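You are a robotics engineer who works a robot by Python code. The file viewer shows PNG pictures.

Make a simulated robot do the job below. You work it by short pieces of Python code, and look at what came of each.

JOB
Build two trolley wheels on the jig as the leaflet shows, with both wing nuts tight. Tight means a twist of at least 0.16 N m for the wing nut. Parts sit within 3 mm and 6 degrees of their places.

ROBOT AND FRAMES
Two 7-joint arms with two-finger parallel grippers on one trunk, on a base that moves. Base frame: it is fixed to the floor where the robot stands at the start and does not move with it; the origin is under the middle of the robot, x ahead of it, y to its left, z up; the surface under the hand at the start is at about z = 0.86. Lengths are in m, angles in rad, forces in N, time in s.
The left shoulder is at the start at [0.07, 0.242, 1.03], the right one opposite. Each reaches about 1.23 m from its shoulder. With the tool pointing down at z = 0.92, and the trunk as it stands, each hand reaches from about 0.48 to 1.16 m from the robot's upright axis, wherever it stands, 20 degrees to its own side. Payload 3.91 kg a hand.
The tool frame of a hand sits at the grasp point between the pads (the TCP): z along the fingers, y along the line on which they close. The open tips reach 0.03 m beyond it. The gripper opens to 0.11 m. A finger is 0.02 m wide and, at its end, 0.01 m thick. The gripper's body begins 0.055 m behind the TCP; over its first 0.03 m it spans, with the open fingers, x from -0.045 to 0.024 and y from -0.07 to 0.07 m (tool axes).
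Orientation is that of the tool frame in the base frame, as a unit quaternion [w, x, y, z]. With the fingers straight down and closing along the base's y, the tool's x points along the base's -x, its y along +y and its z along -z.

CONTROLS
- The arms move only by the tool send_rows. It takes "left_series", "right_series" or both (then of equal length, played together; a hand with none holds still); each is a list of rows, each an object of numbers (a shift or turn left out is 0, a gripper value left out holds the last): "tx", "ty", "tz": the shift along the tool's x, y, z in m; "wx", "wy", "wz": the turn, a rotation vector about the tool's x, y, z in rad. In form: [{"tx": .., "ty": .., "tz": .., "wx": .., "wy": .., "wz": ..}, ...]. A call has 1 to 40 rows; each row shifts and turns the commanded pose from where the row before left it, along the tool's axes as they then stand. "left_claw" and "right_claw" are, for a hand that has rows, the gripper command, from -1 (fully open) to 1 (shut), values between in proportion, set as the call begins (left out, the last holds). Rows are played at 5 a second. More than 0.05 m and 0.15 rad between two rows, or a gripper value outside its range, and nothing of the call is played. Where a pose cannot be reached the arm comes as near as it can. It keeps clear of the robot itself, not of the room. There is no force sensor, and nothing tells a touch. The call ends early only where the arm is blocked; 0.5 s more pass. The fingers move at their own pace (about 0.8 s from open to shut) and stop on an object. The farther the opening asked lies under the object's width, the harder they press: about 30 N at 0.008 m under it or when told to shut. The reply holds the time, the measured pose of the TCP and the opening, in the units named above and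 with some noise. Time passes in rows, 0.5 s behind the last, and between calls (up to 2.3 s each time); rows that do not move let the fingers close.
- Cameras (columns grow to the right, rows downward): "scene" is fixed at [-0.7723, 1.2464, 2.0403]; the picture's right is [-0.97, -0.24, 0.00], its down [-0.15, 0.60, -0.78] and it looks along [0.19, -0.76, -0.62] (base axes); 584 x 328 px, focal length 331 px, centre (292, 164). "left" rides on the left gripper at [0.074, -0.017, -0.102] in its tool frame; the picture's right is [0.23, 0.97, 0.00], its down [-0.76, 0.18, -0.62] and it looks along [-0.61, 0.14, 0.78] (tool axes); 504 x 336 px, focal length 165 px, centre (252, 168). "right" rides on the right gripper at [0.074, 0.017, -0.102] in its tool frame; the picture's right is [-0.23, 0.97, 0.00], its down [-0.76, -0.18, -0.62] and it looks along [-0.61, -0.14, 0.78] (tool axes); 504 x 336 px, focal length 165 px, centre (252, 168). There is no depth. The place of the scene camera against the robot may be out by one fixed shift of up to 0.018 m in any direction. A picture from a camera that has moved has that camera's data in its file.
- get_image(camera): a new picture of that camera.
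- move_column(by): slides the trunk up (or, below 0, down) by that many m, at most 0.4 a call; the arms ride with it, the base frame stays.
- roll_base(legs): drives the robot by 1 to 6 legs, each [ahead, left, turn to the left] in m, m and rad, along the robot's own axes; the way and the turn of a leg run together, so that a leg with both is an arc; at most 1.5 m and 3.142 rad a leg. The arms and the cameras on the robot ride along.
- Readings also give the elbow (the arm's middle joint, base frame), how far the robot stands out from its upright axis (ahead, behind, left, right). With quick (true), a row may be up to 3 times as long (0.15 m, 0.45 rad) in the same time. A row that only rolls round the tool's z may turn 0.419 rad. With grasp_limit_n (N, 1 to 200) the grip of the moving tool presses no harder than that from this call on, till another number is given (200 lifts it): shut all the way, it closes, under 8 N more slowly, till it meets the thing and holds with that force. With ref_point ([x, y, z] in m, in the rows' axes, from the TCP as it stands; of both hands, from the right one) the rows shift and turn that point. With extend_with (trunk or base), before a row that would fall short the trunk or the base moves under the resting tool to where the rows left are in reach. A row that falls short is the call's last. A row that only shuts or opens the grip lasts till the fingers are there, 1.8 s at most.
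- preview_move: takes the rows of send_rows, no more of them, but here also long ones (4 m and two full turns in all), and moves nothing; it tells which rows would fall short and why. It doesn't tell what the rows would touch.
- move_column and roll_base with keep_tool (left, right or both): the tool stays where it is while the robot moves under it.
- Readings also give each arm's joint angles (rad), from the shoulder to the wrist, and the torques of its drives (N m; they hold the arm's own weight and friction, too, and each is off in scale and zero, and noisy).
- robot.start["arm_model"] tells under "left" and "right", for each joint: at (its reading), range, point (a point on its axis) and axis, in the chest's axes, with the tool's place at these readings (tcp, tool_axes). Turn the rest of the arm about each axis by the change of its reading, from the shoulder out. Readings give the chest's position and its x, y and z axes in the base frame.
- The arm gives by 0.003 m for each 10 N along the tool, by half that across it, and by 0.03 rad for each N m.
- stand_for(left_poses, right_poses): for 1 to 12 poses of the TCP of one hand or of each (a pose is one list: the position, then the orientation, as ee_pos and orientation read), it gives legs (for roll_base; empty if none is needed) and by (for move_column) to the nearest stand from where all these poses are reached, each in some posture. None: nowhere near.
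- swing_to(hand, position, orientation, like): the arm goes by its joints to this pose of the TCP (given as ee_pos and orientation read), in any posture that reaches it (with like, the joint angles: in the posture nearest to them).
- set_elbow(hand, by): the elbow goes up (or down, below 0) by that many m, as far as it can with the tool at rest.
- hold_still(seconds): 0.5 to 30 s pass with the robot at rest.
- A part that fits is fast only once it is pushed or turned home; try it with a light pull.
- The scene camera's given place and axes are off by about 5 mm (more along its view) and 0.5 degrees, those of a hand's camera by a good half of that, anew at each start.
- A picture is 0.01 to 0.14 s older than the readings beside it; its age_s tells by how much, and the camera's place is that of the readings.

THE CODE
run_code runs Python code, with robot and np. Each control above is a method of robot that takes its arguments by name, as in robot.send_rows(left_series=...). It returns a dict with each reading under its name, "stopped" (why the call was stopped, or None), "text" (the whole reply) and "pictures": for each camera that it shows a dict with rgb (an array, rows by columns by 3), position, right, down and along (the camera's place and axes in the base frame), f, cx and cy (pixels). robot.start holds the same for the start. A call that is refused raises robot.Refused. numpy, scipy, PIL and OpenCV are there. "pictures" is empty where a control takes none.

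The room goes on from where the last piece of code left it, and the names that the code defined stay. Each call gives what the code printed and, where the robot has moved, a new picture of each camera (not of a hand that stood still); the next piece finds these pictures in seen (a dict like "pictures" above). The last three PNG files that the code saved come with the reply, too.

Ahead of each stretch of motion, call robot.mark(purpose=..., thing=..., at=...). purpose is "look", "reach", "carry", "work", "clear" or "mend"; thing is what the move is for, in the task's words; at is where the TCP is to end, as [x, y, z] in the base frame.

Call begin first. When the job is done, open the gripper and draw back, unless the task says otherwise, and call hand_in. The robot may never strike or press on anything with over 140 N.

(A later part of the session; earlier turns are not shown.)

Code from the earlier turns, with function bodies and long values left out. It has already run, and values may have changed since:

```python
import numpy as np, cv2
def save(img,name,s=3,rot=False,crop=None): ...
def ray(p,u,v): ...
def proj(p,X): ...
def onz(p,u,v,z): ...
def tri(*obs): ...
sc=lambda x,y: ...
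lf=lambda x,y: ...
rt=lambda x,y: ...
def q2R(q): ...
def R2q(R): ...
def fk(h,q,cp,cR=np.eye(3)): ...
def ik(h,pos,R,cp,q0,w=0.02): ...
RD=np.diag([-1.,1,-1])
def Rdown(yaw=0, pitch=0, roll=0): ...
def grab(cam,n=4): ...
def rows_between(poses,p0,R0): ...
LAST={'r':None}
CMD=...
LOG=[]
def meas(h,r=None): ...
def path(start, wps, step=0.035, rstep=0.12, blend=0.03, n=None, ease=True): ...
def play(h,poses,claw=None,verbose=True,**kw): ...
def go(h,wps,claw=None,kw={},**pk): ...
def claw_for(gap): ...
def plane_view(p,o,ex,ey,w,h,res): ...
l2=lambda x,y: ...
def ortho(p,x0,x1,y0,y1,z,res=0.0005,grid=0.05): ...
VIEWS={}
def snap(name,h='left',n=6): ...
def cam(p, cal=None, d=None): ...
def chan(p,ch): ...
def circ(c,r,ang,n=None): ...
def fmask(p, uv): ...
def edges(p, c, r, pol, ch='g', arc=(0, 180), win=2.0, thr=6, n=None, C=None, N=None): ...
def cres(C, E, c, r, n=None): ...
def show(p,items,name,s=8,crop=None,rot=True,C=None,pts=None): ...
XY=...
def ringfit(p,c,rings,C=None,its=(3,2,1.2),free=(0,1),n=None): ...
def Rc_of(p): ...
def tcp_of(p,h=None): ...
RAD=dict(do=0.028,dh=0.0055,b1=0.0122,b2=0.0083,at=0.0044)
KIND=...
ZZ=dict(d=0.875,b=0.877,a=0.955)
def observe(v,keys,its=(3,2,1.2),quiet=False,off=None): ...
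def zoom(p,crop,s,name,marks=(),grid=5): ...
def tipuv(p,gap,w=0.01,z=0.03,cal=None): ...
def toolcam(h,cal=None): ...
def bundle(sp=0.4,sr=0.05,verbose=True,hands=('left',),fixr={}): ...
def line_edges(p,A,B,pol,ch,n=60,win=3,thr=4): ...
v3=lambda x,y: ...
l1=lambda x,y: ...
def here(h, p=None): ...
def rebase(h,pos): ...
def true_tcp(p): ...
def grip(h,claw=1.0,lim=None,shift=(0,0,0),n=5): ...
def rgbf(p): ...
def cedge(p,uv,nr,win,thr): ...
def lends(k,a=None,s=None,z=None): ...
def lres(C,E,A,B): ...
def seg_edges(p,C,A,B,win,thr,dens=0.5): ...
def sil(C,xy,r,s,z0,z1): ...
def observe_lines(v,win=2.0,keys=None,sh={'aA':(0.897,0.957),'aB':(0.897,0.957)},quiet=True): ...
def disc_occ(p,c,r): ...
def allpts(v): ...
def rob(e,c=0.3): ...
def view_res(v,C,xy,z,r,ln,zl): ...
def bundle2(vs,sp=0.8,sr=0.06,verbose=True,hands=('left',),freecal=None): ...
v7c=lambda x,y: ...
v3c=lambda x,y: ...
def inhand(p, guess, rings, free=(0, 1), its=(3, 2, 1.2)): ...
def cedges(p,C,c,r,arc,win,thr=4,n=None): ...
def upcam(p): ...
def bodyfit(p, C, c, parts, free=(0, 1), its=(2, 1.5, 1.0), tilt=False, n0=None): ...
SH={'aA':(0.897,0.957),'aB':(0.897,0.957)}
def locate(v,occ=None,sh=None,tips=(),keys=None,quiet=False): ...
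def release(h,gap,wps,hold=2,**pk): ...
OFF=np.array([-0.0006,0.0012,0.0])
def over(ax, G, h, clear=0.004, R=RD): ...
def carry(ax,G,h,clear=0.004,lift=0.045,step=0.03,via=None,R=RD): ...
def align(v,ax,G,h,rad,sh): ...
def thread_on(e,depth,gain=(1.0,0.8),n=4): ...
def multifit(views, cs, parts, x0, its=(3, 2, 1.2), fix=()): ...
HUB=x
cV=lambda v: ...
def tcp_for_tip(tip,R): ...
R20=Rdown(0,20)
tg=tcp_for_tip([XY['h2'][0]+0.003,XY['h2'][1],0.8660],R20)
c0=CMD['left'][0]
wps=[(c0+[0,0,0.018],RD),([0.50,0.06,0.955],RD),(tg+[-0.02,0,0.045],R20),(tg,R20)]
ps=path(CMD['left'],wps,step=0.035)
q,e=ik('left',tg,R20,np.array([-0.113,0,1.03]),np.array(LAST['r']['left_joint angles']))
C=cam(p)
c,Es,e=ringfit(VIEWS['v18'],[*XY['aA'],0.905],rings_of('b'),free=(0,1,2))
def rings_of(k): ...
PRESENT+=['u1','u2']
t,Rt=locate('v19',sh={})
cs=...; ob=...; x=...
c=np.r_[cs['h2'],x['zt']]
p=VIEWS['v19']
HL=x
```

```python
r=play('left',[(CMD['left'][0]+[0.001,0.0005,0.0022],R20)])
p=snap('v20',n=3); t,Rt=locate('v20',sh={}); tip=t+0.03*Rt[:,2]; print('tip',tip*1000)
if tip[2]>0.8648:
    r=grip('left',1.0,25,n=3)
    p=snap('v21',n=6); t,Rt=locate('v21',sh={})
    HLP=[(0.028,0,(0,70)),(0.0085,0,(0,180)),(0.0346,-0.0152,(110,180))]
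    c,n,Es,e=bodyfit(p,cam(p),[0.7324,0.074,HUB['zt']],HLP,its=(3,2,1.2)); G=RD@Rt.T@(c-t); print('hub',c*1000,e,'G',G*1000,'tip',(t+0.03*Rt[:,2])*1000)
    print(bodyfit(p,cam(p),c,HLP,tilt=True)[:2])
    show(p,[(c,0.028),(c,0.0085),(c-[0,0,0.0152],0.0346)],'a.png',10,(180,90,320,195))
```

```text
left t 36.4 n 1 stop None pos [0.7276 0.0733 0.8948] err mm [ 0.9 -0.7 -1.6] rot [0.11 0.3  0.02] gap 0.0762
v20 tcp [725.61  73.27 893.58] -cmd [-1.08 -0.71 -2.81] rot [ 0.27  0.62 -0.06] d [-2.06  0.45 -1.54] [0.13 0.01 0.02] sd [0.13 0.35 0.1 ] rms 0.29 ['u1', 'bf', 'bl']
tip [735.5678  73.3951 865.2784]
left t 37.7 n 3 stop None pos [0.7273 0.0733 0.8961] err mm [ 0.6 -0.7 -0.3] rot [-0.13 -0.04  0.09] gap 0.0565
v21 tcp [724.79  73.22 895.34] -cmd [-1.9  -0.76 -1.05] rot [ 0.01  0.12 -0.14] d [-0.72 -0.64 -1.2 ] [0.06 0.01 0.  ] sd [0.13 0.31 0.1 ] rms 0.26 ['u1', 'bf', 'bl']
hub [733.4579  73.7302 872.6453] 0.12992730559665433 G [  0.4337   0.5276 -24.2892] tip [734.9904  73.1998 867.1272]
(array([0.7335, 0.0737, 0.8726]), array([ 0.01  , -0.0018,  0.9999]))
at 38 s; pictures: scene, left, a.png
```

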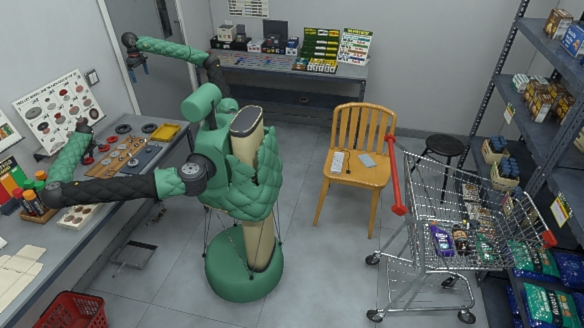

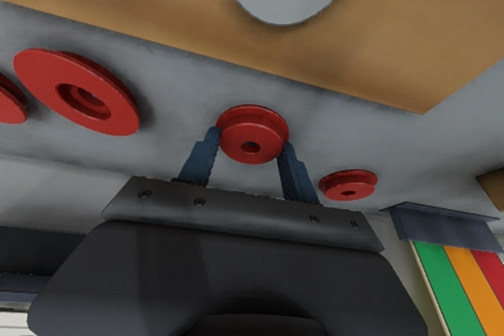

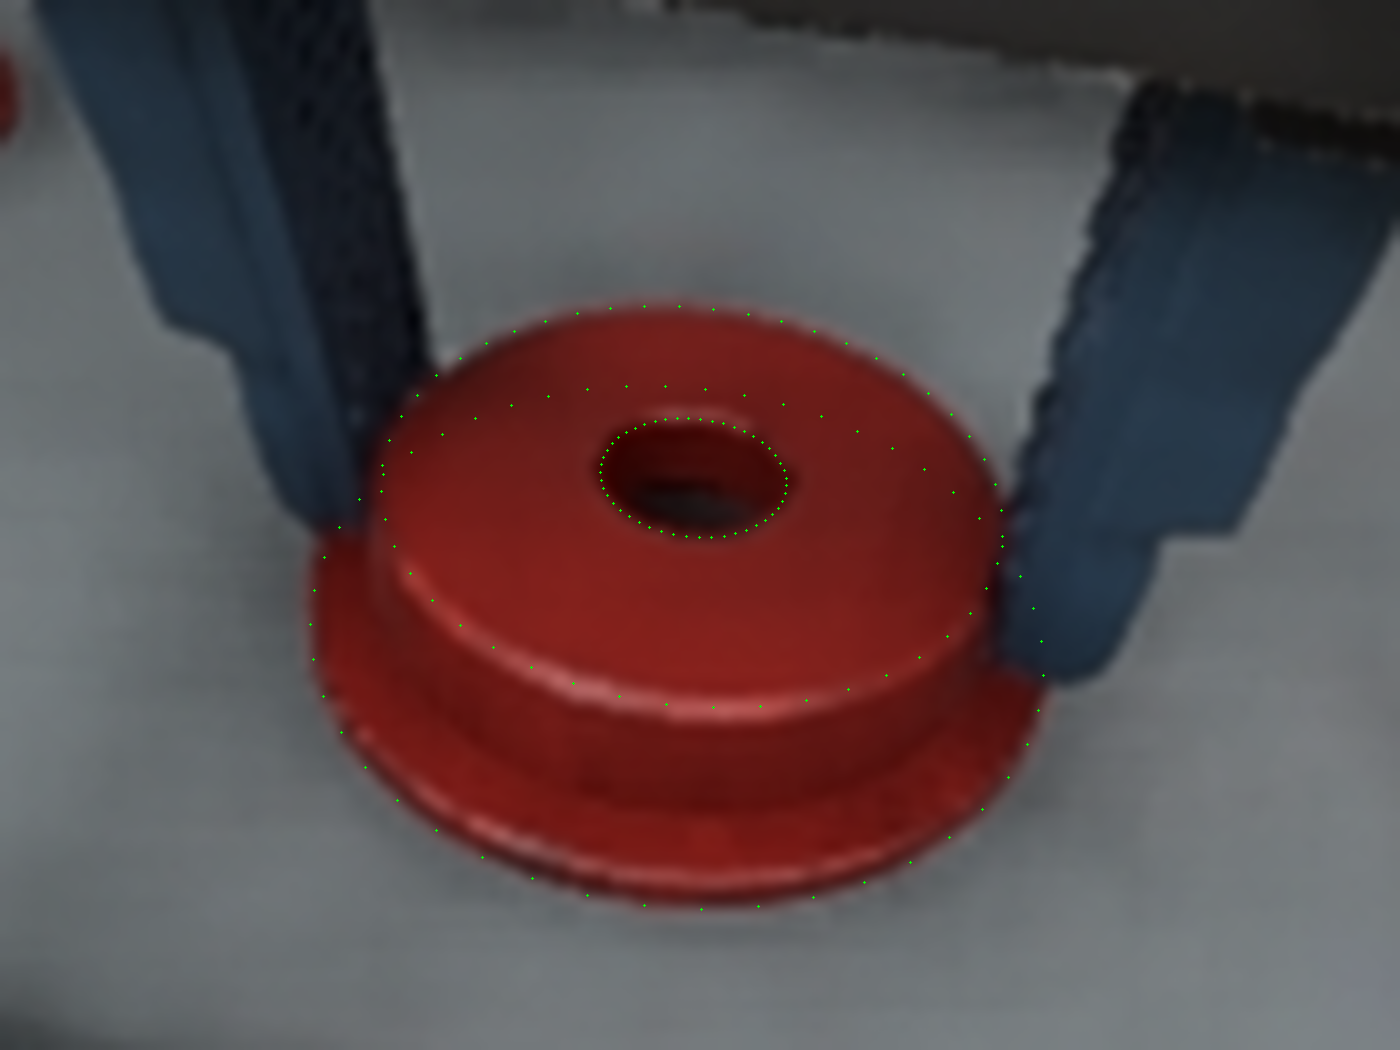

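```python
for v in('v19','v20','v21'):
    p=VIEWS[v]; t,Rt=true_tcp(p); c,n,Es,e=bodyfit(p,cam(p),[0.7324,0.074,HUB['zt']],HLP,free=(0,1,2),its=(3,2,1.2)); print(v,c*1000,e)
G=RD@Rt.T@(c-t); print(G*1000)
def cmd_for(ax,G,ztop,R): return np.r_[XY[ax],ztop]-R@RD@G-OFF
def soft_end(ps): return ps[:-1]+[(0.25*ps[-2][0]+0.75*ps[-1][0],ps[-1][1]),ps[-1]]
c0=CMD['left'][0]
top=cmd_for('aA',G,ZZ['a']+0.0152+0.006,R20); low=cmd_for('aA',G,0.9055+0.0152+0.004,R20)
ps=path(CMD['left'],[(c0+[-0.012,0,0.04],R20),(top+[0.04,0.002,0.014],R20),(top+[0,0,0.006],R20),(top,R20)],step=0.033,blend=0.025)
ps=ps+path(ps[-1],[(low,R20)],step=0.014)
print(len(ps),robot.preview_move(left_series=rows_between(ps,*CMD['left']))['text'])
print(np.array([p[0] for p in ps]))
```

```text
v19 [732.3895  74.0409 872.6695] 0.09133503722209203
v20 [732.5194  74.1338 872.4377] 0.09277869674377479
v21 [733.8004  73.7612 872.2591] 0.08290410449467324
[  0.6244   0.5594 -24.7688]
18 every row is in reach
[[0.7217 0.074  0.913 ]
 [0.7069 0.0734 0.9364]
 [0.6783 0.0714 0.949 ]
 [0.6486 0.0694 0.9593]
 [0.6189 0.0673 0.9696]
 [0.5892 0.0652 0.9799]
 [0.5595 0.0632 0.9901]
 [0.5298 0.0611 1.0004]
 [0.5    0.059  1.0107]
 [0.469  0.057  1.0178]
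 [0.436  0.0553 1.0127]
 [0.4314 0.055  1.0066]
 [0.4314 0.055  1.0001]
 [0.4314 0.055  0.9884]
 [0.4314 0.055  0.9766]
 [0.4314 0.055  0.9648]
 [0.4314 0.055  0.9531]
 [0.4314 0.055  0.9478]]
at 38 s; pictures: scene
```

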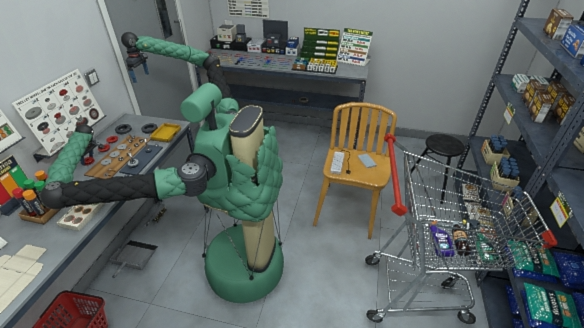

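```python
robot.mark(purpose="carry",thing="lower hub half onto the left axle",at=[0.431,0.055,0.936])
ps=soft_end(path(CMD['left'],[(c0+[-0.012,0,0.04],R20),(top+[0.04,0.002,0.014],R20),(top,R20)],step=0.033,blend=0.025))
r=play('left',ps)
def occ_of(p,c,r,h):
    hull=cv2.convexHull(np.concatenate([proj(cam(p),circ(np.array(c)+[0,0,dz],r,np.linspace(0,6.28,40))) for dz in(0,-h)]).astype(np.float32))
    return lambda uv:np.array([cv2.pointPolygonTest(hull,(float(a),float(b)),True)>-2.5 for a,b in uv],bool)
def loc2(v,G,r,h,sh,quiet=False):
    p=VIEWS[v]; p['d']=np.zeros(6); t,Rt=true_tcp(p); p['occ']=occ_of(p,t+Rt@RD@G,r,h)
    ks=[k for k in PRESENT if not p['occ'](proj(cam(p),circ([*XY[k],ZZ[k[0]]],0.012,np.linspace(0,6,8)))).any()]
    return locate(v,sh=sh,keys=ks,quiet=quiet)
p=snap('v22',n=6); t,Rt=loc2('v22',G,0.035,0.015,{'aB':SH['aB']})
c,n,Es,e=bodyfit(p,cam(p),t+Rt@RD@G,HLP,free=(0,1,2),its=(3,2,1.2)); print('hub',c*1000,e,'G',RD@Rt.T@(c-t)*1000,'off axle',(c[:2]-XY['aA'])*1000)
show(p,[(c,0.028),(c,0.0085),(c-[0,0,0.0152],0.0346),((*XY['aA'],ZZ['a']),0.0047)],'a.png',6,(90,50,330,195))
```

```text
left t 40.6 n 13 stop None pos [0.4305 0.0546 1.0045] err mm [-0.9 -0.4 -2.1] rot [ 0.   -0.04  0.  ] gap 0.0565
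v22 tcp [ 429.71   55.49 1005.56] -cmd [-1.71  0.46 -1.07] rot [-0.03  0.05 -0.16] d [-1.1   1.53 -0.5 ] [-0.05  0.12 -0.02] sd [0.24 0.3  0.23] rms 0.34 ['d4', 'b3', 'b4', 'u2', 'pf', 'pl', 'pr', 'bf', 'bl', 'br', 'aB', 'aB']
hub [438.244   56.0187 982.8275] 0.1621819443503755 G [  0.2651   0.5687 -24.2782] off axle [-1.6328 -0.7692]
at 41 s; pictures: scene, left, a.png
```

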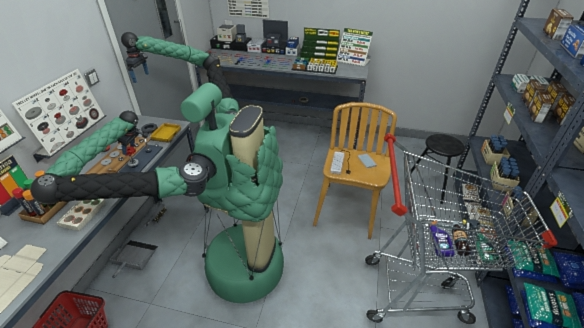

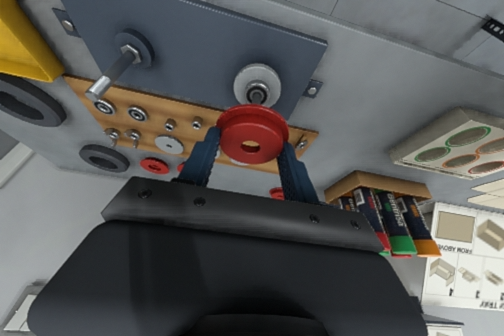

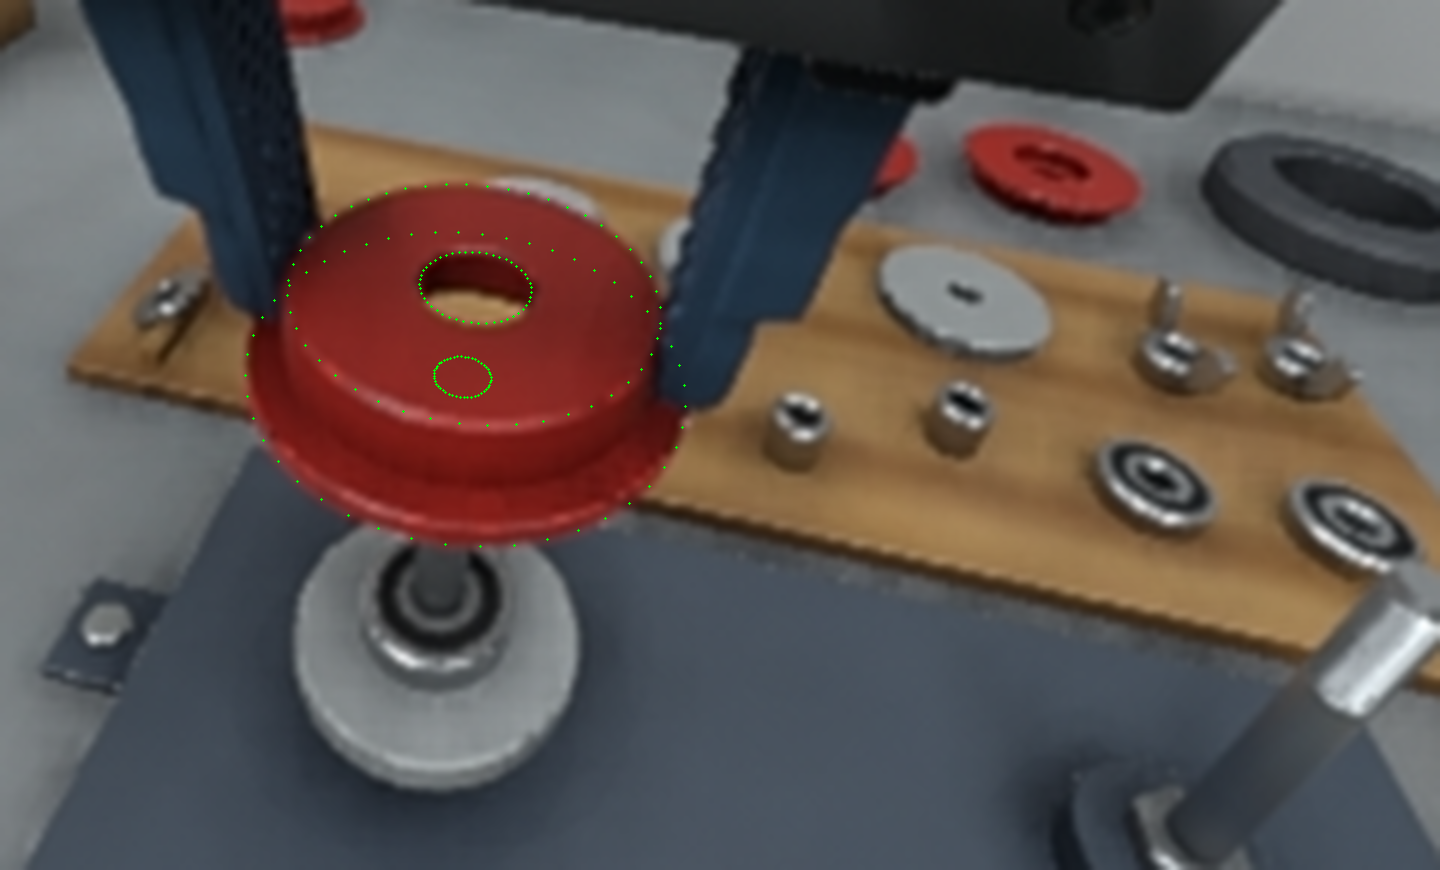

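```python
G=np.array([0.00045,0.00056,-0.0245])
c0=CMD['left'][0]
r=go('left',[(c0+[0.0011,0.0009,-0.008],R20),(c0+[0.0011,0.0011,-0.060],R20)],step=0.013,blend=0.001)
p=snap('v23',n=6); t,Rt=loc2('v23',G,0.035,0.015,{'aB':SH['aB']})
c,n,Es,e=bodyfit(p,cam(p),t+Rt@RD@G,HLP,free=(0,1,2),its=(3,2,1.2)); print('hub',c*1000,e,'G',RD@Rt.T@(c-t)*1000,'off axle',(c[:2]-XY['aA'])*1000,((t+Rt@RD@G)[:2]-XY['aA'])*1000)
show(p,[(c,0.028),(c,0.0085),(c-[0,0,0.0152],0.0346),((*XY['aA'],ZZ['a']),0.0047),((*XY['aA'],0.896),0.028)],'a.png',10,(190,85,320,195))
```

```text
left t 42.3 n 6 stop None pos [0.431  0.0549 0.9441] err mm [-1.5 -1.2 -2.5] rot [-0.02 -0.04  0.11] gap 0.0565
v23 tcp [430.35  56.97 944.54] -cmd [-2.17  0.84 -2.09] rot [-0.11  0.08 -0.25] d [-0.95  1.38 -0.34] [-0.06  0.01 -0.12] sd [0.18 0.24 0.2 ] rms 0.34 ['d2', 'd4', 'b2', 'b3', 'b4', 'pl', 'pr', 'br', 'aB', 'aB']
hub [438.928   57.4619 921.914 ] 0.20202970515326102 G [  0.3601   0.5758 -24.1928] off axle [-0.9488  0.674 ] [-0.7597  0.6569]
at 42 s; pictures: scene, left, a.png
```

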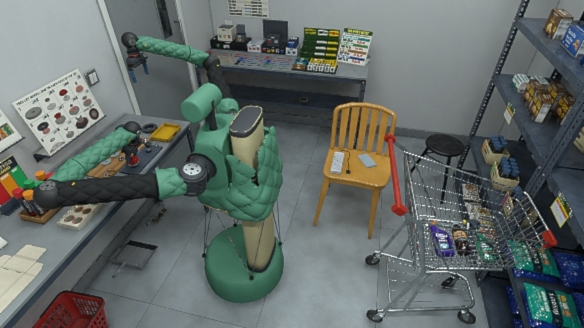

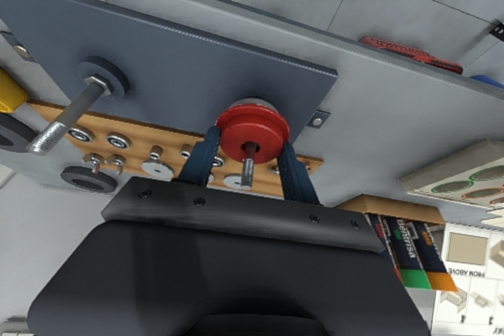

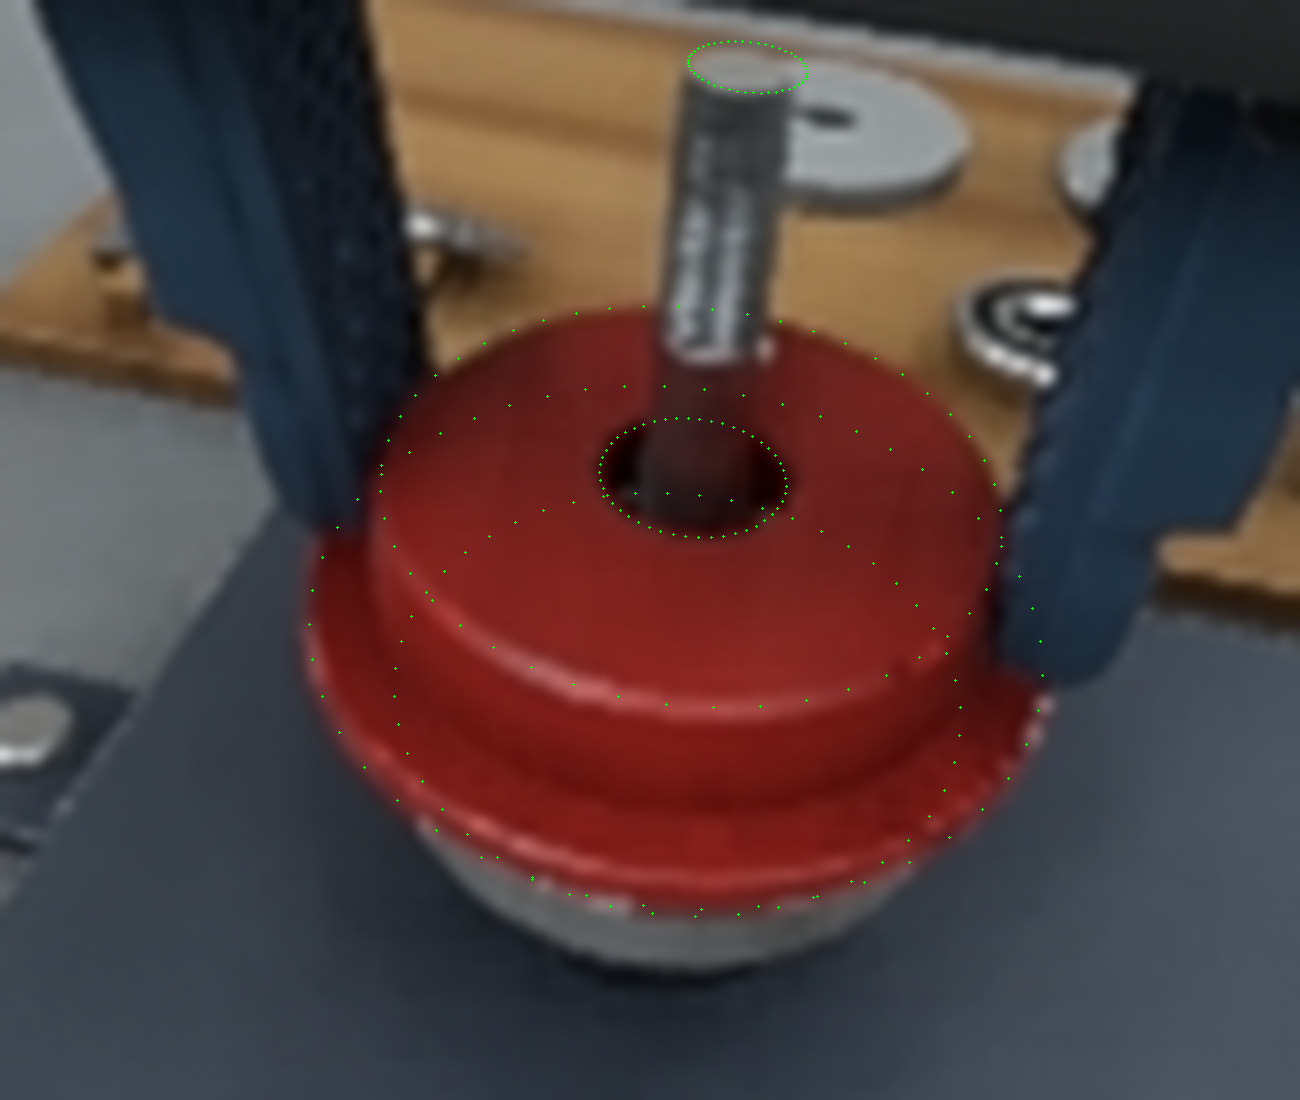

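```python
c0=CMD['left'][0]
r=play('left',[(c0+[0.0006,0,dz],R20) for dz in(-0.0005,-0.003,-0.007,-0.0105)])
p=snap('v24',n=6); t,Rt=loc2('v24',G,0.035,0.015,{'aB':SH['aB'],'aA':(0.93,0.96)})
c,n,Es,e=bodyfit(p,cam(p),t+Rt@RD@G,HLP,free=(0,1,2),its=(3,2,1.2),tilt=True); print('hub',c*1000,n,e,'G',RD@Rt.T@(c-t)*1000,'off axle',(c[:2]-XY['aA'])*1000); print(r['left_joint torques'],LOG[-2][2]['left_joint torques'])
show(p,[(c,0.028),(c,0.0085),(c-[0,0,0.0152],0.0346),((*XY['aA'],ZZ['a']),0.0047),((*XY['aA'],0.896),0.028)],'a.png',10,(190,85,320,195))
```

```text
left t 43.3 n 4 stop None pos [0.4309 0.0564 0.9351] err mm [-2.2  0.3 -1. ] rot [-0.04 -0.28  0.23] gap 0.0565
v24 tcp [430.9   57.33 935.22] -cmd [-2.22  1.2  -0.9 ] rot [-0.08  0.03 -0.27] d [-0.96  0.72 -0.45] [-0.11  0.18 -0.09] sd [0.16 0.16 0.23] rms 0.47 ['d2', 'd4', 'b2', 'b3', 'b4', 'pf', 'pl', 'pr', 'br', 'aB', 'aB', 'aA', 'aA']
hub [438.4919  57.5781 913.3655] [ 0.0055 -0.003   1.    ] 0.1535169058508813 G [ -0.3329   0.3108 -23.1365] off axle [-1.3849  0.7902]
[38.85, -4.91, 10.48, -0.53, 1.15, 0.2, 0.04] [41.06, -3.82, 12.74, -3.25, 0.01, 0.27, 0.08]
at 43 s; pictures: scene, left, a.png
```

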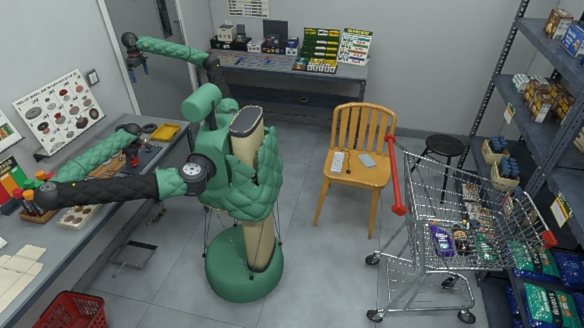

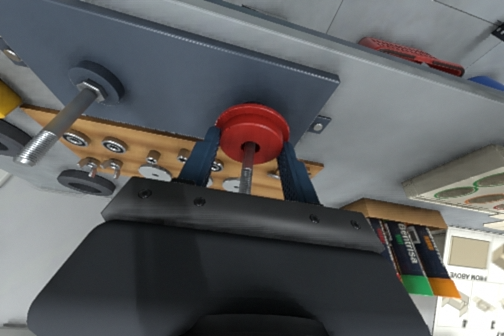

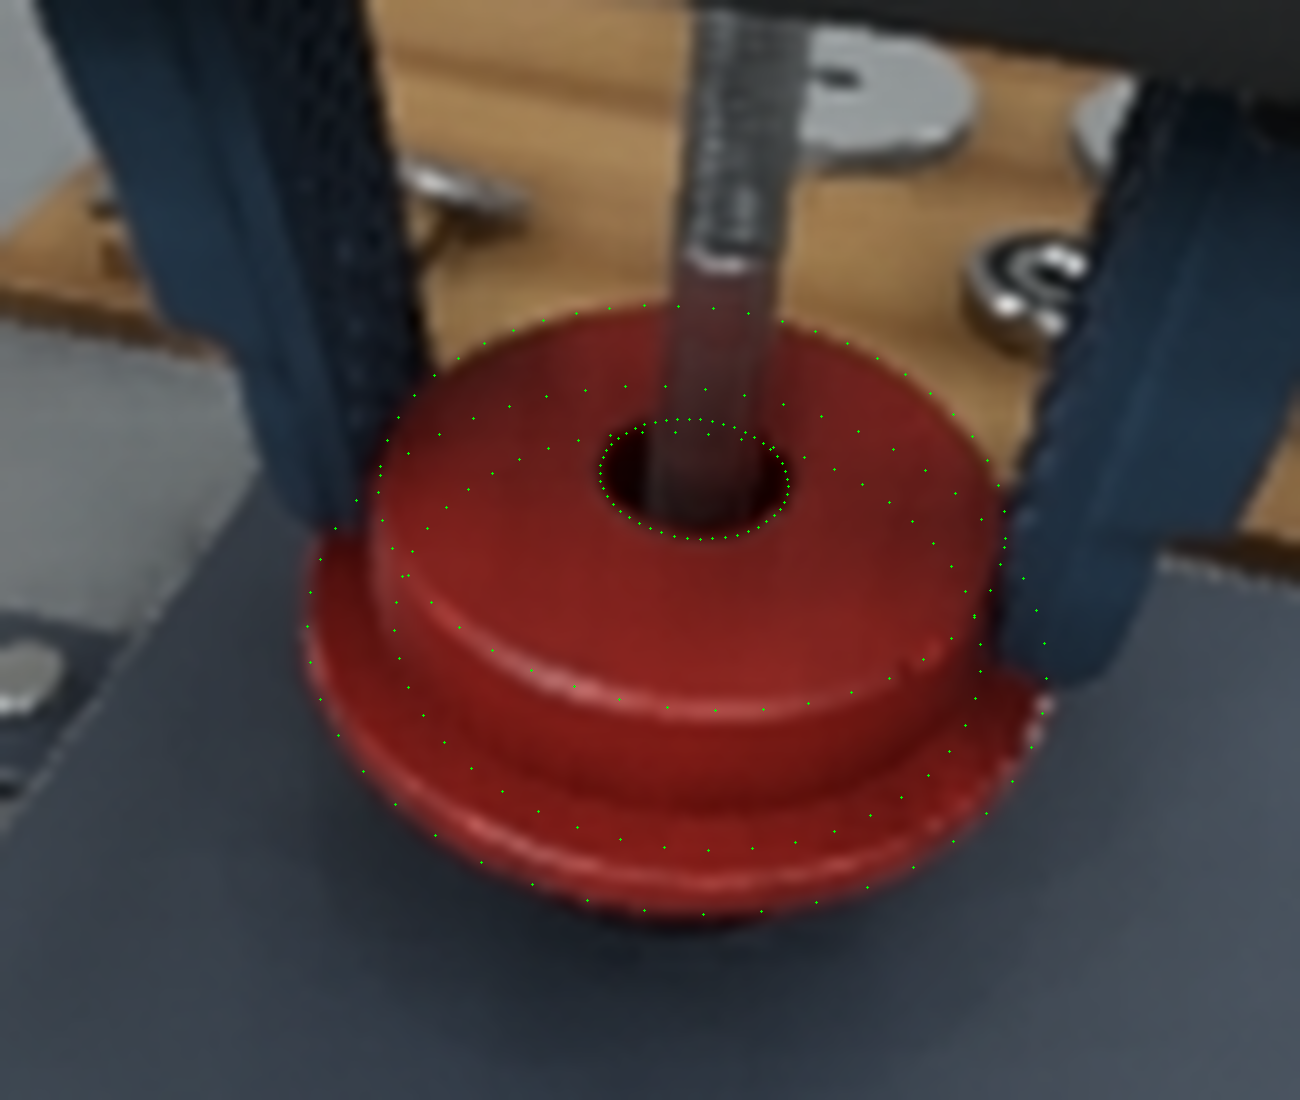

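```python
print(onz(cam(VIEWS['v12']),380-1228/5,200-362/5,0.88),onz(cam(VIEWS['v12']),380-1512/5,200-318/5,0.88),onz(cam(VIEWS['v13']),380-882/5,200-850/5,0.88))
x,cs,ob=multifit({'v12':['s1','s2'],'v11':['s1','s2'],'v13':['s1'],'v14':['s1'],'v18':['s1','s2'],'v7':['s1','s2']},{'s1':(0.538,-0.0245),'s2':(0.557,-0.072)},[('ro','zt',(0,90)),('ri','zt',(0,180)),('ro','z0',(120,180))],dict(ro=0.008,ri=0.0055,zt=0.880,z0=0.865),its=(2,1.5,1.0))
XY.update({k:tuple(v) for k,v in cs.items()}); SP=x
its=[((*XY[k],z),r_) for k in('s1','s2') for z,r_ in((x['zt'],x['ro']),(x['zt'],x['ri']),(x['z0'],x['ro']))]
show(VIEWS['v12'],its,'a.png',12,(55,100,165,160))
x,cs,ob=multifit({'L0':['t1'],'L1':['t1','t2'],'v3':['t1','t2'],'v7':['t1','t2'],'v22':['t1'],'v23':['t1'],'v8':['t1','t2'],'v10':['t1']},{'t1':(0.741,-0.262),'t2':(0.578,-0.312)},[('ro','zt',(0,80)),('ri','zt',(0,180)),('ro','z0',(120,180))],dict(ro=0.048,ri=0.029,zt=0.881,z0=0.86),its=(5,4,3,2,1.2))
XY.update({k:tuple(v) for k,v in cs.items()}); TY=x
its=[((*XY[k],z),r_) for k in('t1','t2') for z,r_ in((x['zt'],x['ro']),(x['zt'],x['ri']),(x['z0'],x['ro']))]
show(VIEWS['v3'],its,'b.png',10,(0,55,130,205))
show(VIEWS['v10'],its,'c.png',12,(0,195,110,270))
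```

```text
[ 0.5366 -0.0256  0.88  ] [ 0.5558 -0.0732  0.88  ] [ 0.5366 -0.0255  0.88  ]
{'ro': 0.0078, 'ri': 0.0053, 'zt': 0.881, 'z0': 0.8661} {'s1': array([ 0.5367, -0.0251]), 's2': array([ 0.5558, -0.0727])} med 0.18489256103499507
{'ro': 0.0468, 'ri': 0.0289, 'zt': 0.8802, 'z0': 0.8583} {'t1': array([ 0.7406, -0.2668]), 't2': array([ 0.5792, -0.3142])} med 0.14063503544486702
at 43 s; pictures: a.png, b.png, c.png
```

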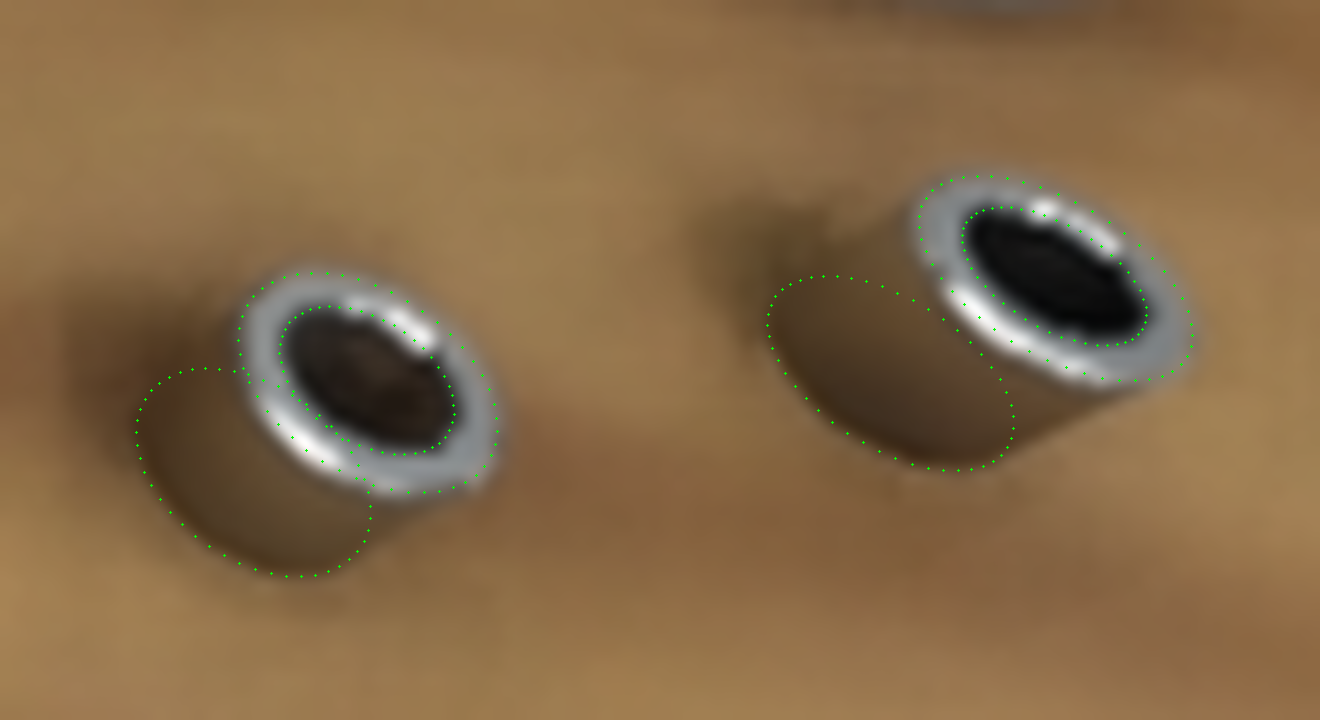

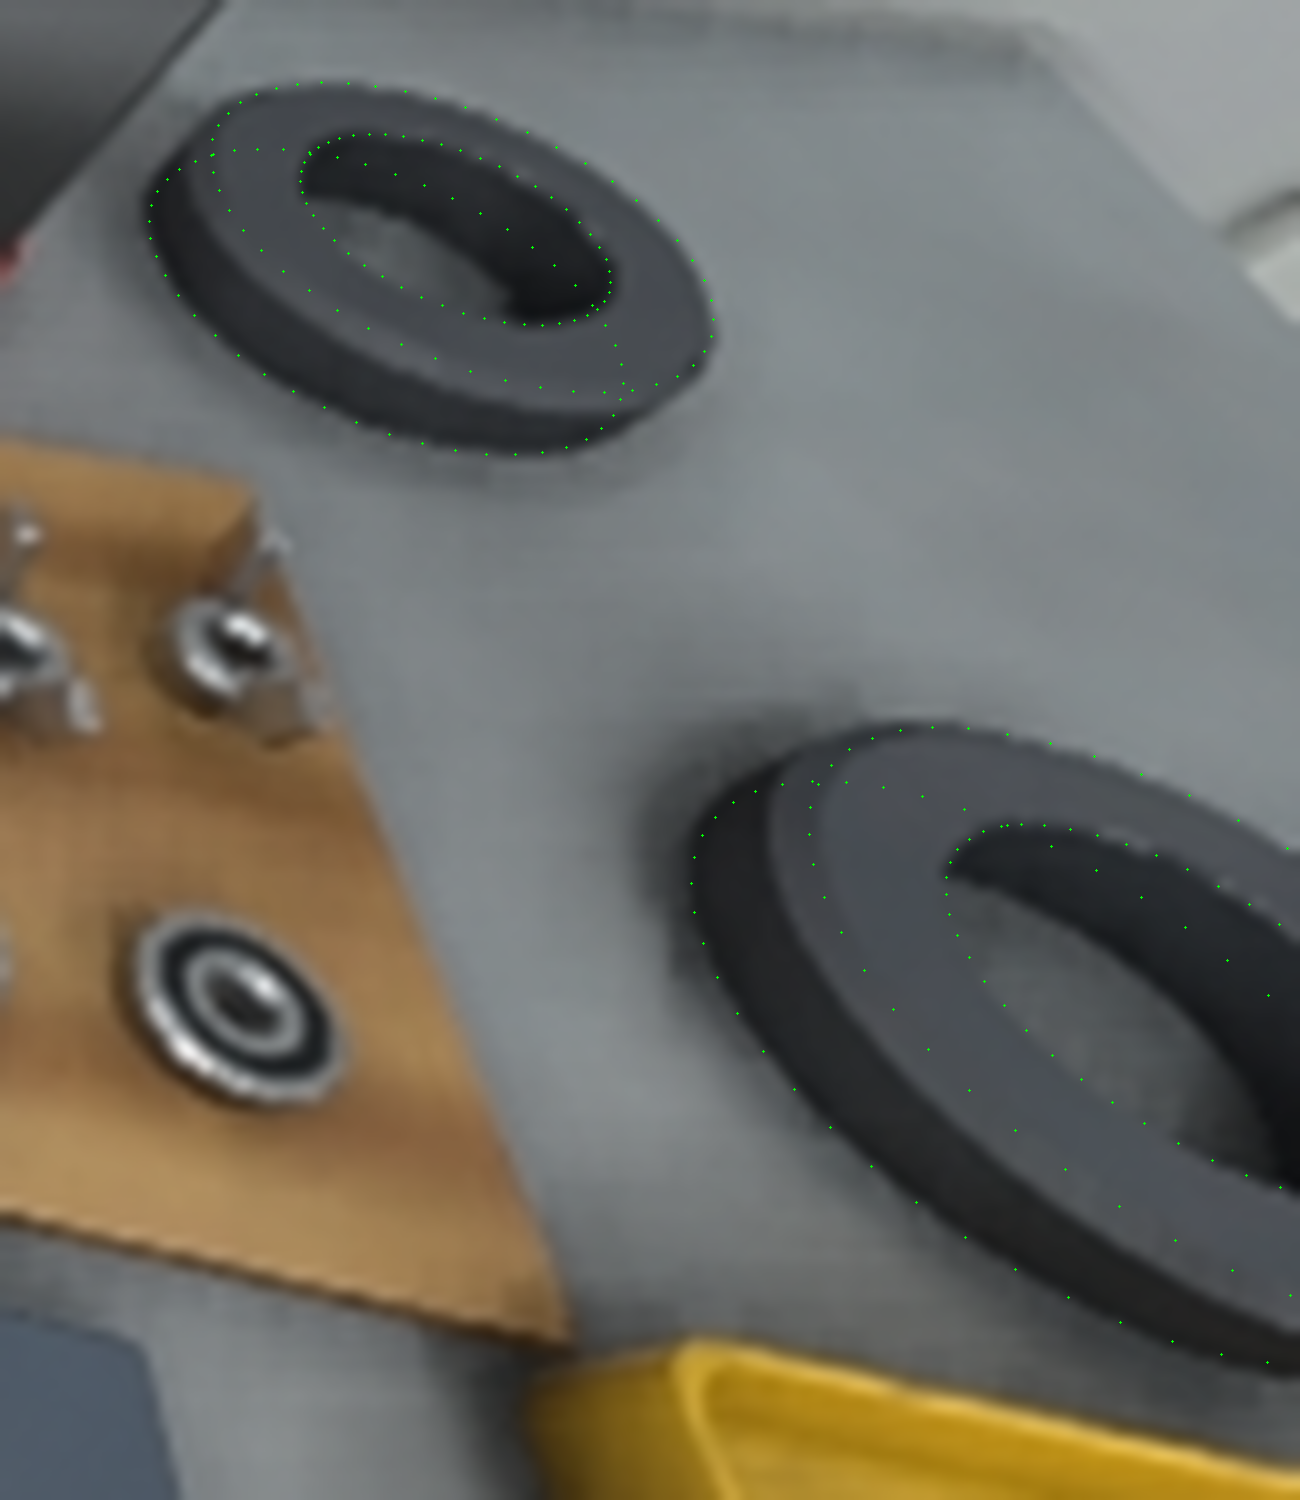

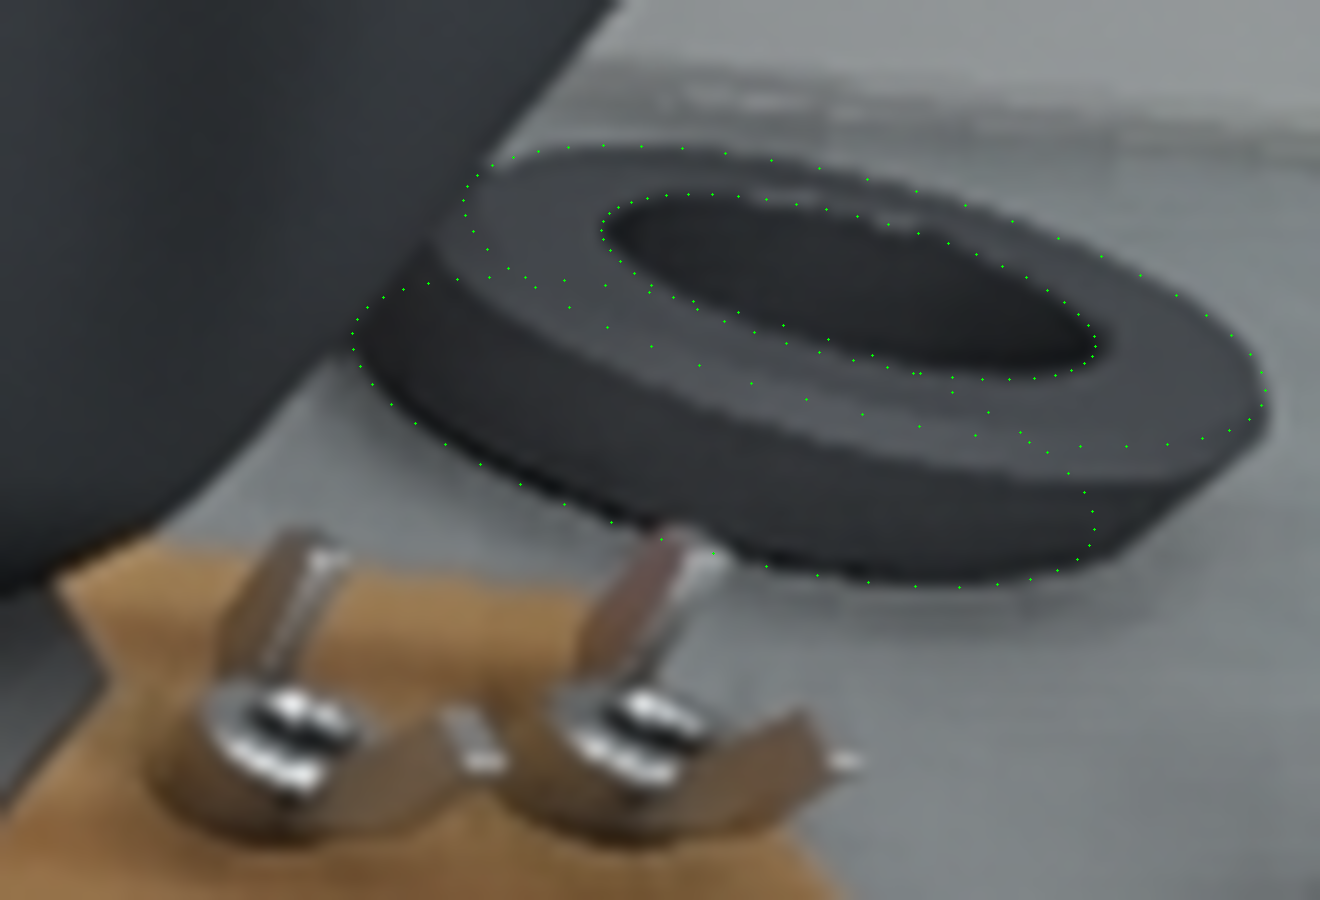

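```python
KIND['s']=[('so',1,'b',(0,90)),('si',-1,'g',(0,180))]; RAD['so']=0.0078; RAD['si']=0.0053; ZZ['s']=SP['zt']
c0=CMD['left'][0]
robot.mark(purpose="clear",thing="lower hub half",at=[0.487,0.05,0.962])
r=release('left',0.072,[(c0+[0,0,0.02],R20),([0.487,0.05,0.962],Rdown(0,9))],step=0.03,blend=0.015,hold=2)
p=snap('v25',n=4)
tg=np.r_[XY['s1'],0.9045]
robot.mark(purpose="reach",thing="spacer",at=tg.round(4).tolist())
tg=tg+[0.0012,-0.0005,-0.0005]
r=play('left',soft_end(path(CMD['left'],[(tg+[-0.003,0.005,0.035],RD),(tg,RD)],step=0.028,blend=0.02)),claw_for(0.032))
p=snap('v26',n=6)
t,Rt=locate('v26',sh={})
SPP=[(0.0078,0,(0,90)),(0.0053,0,(0,180)),(0.0078,-0.0149,(120,180))]
c,n,Es,e=bodyfit(p,cam(p),[*XY['s1'],ZZ['s']],SPP); print('s1',c*1000,e,'G',RD@Rt.T@(c-t)*1000)
show(p,[(c,0.0078)],'a.png',8,(170,80,330,200))
p=VIEWS['v25']; t,Rt=locate('v25',sh={'aB':SH['aB']})
c,n,Es,e=bodyfit(p,cam(p),[*XY['aA'],0.913],[HLP[0],HLP[2]],free=(0,1,2),its=(3,2,1.2),tilt=True); print('hub',c*1000,n,e)
show(p,[(c,0.028),(c-[0,0,0.0152],0.0346)],'b.png',8,(190,0,340,140))
```

```text
left t 45.2 n 6 stop None pos [0.4863 0.0504 0.9596] err mm [-0.7  0.4 -2.4] rot [-0.02  0.17  0.23] gap 0.0725
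left t 47.1 n 7 stop None pos [ 0.5371 -0.0269  0.9002] err mm [-0.8 -1.3 -3.8] rot [0.11 0.23 0.11] gap 0.0324
v26 tcp [536.61 -26.23 901.7 ] -cmd [-1.3  -0.67 -2.3 ] rot [ 0.18  0.34 -0.06] d [-1.7   0.84 -0.72] [-0.04 -0.05  0.  ] sd [0.13 0.14 0.08] rms 0.26 ['b2', 'b3', 'b4', 'pf', 'pl', 'pr', 'bl', 'br']
s1 [536.5298 -25.2592 881.0111] 0.22426983282144464 G [  0.0428   0.9037 -20.6925]
v25 tcp [485.67  50.89 959.46] -cmd [-1.33  0.89 -2.54] rot [ 0.03  0.37 -0.01] d [-0.9   0.35 -0.31] [0.04 0.   0.08] sd [0.13 0.21 0.14] rms 0.28 ['d2', 'd3', 'd4', 'b2', 'b3', 'b4', 'pf', 'pl', 'pr', 'bl', 'br', 'aB', 'aB']
hub [439.3857  56.9316 915.404 ] [0.0718 0.0161 0.9973] 0.1267002694830331
at 47 s; pictures: scene, left, a.png, b.png
```

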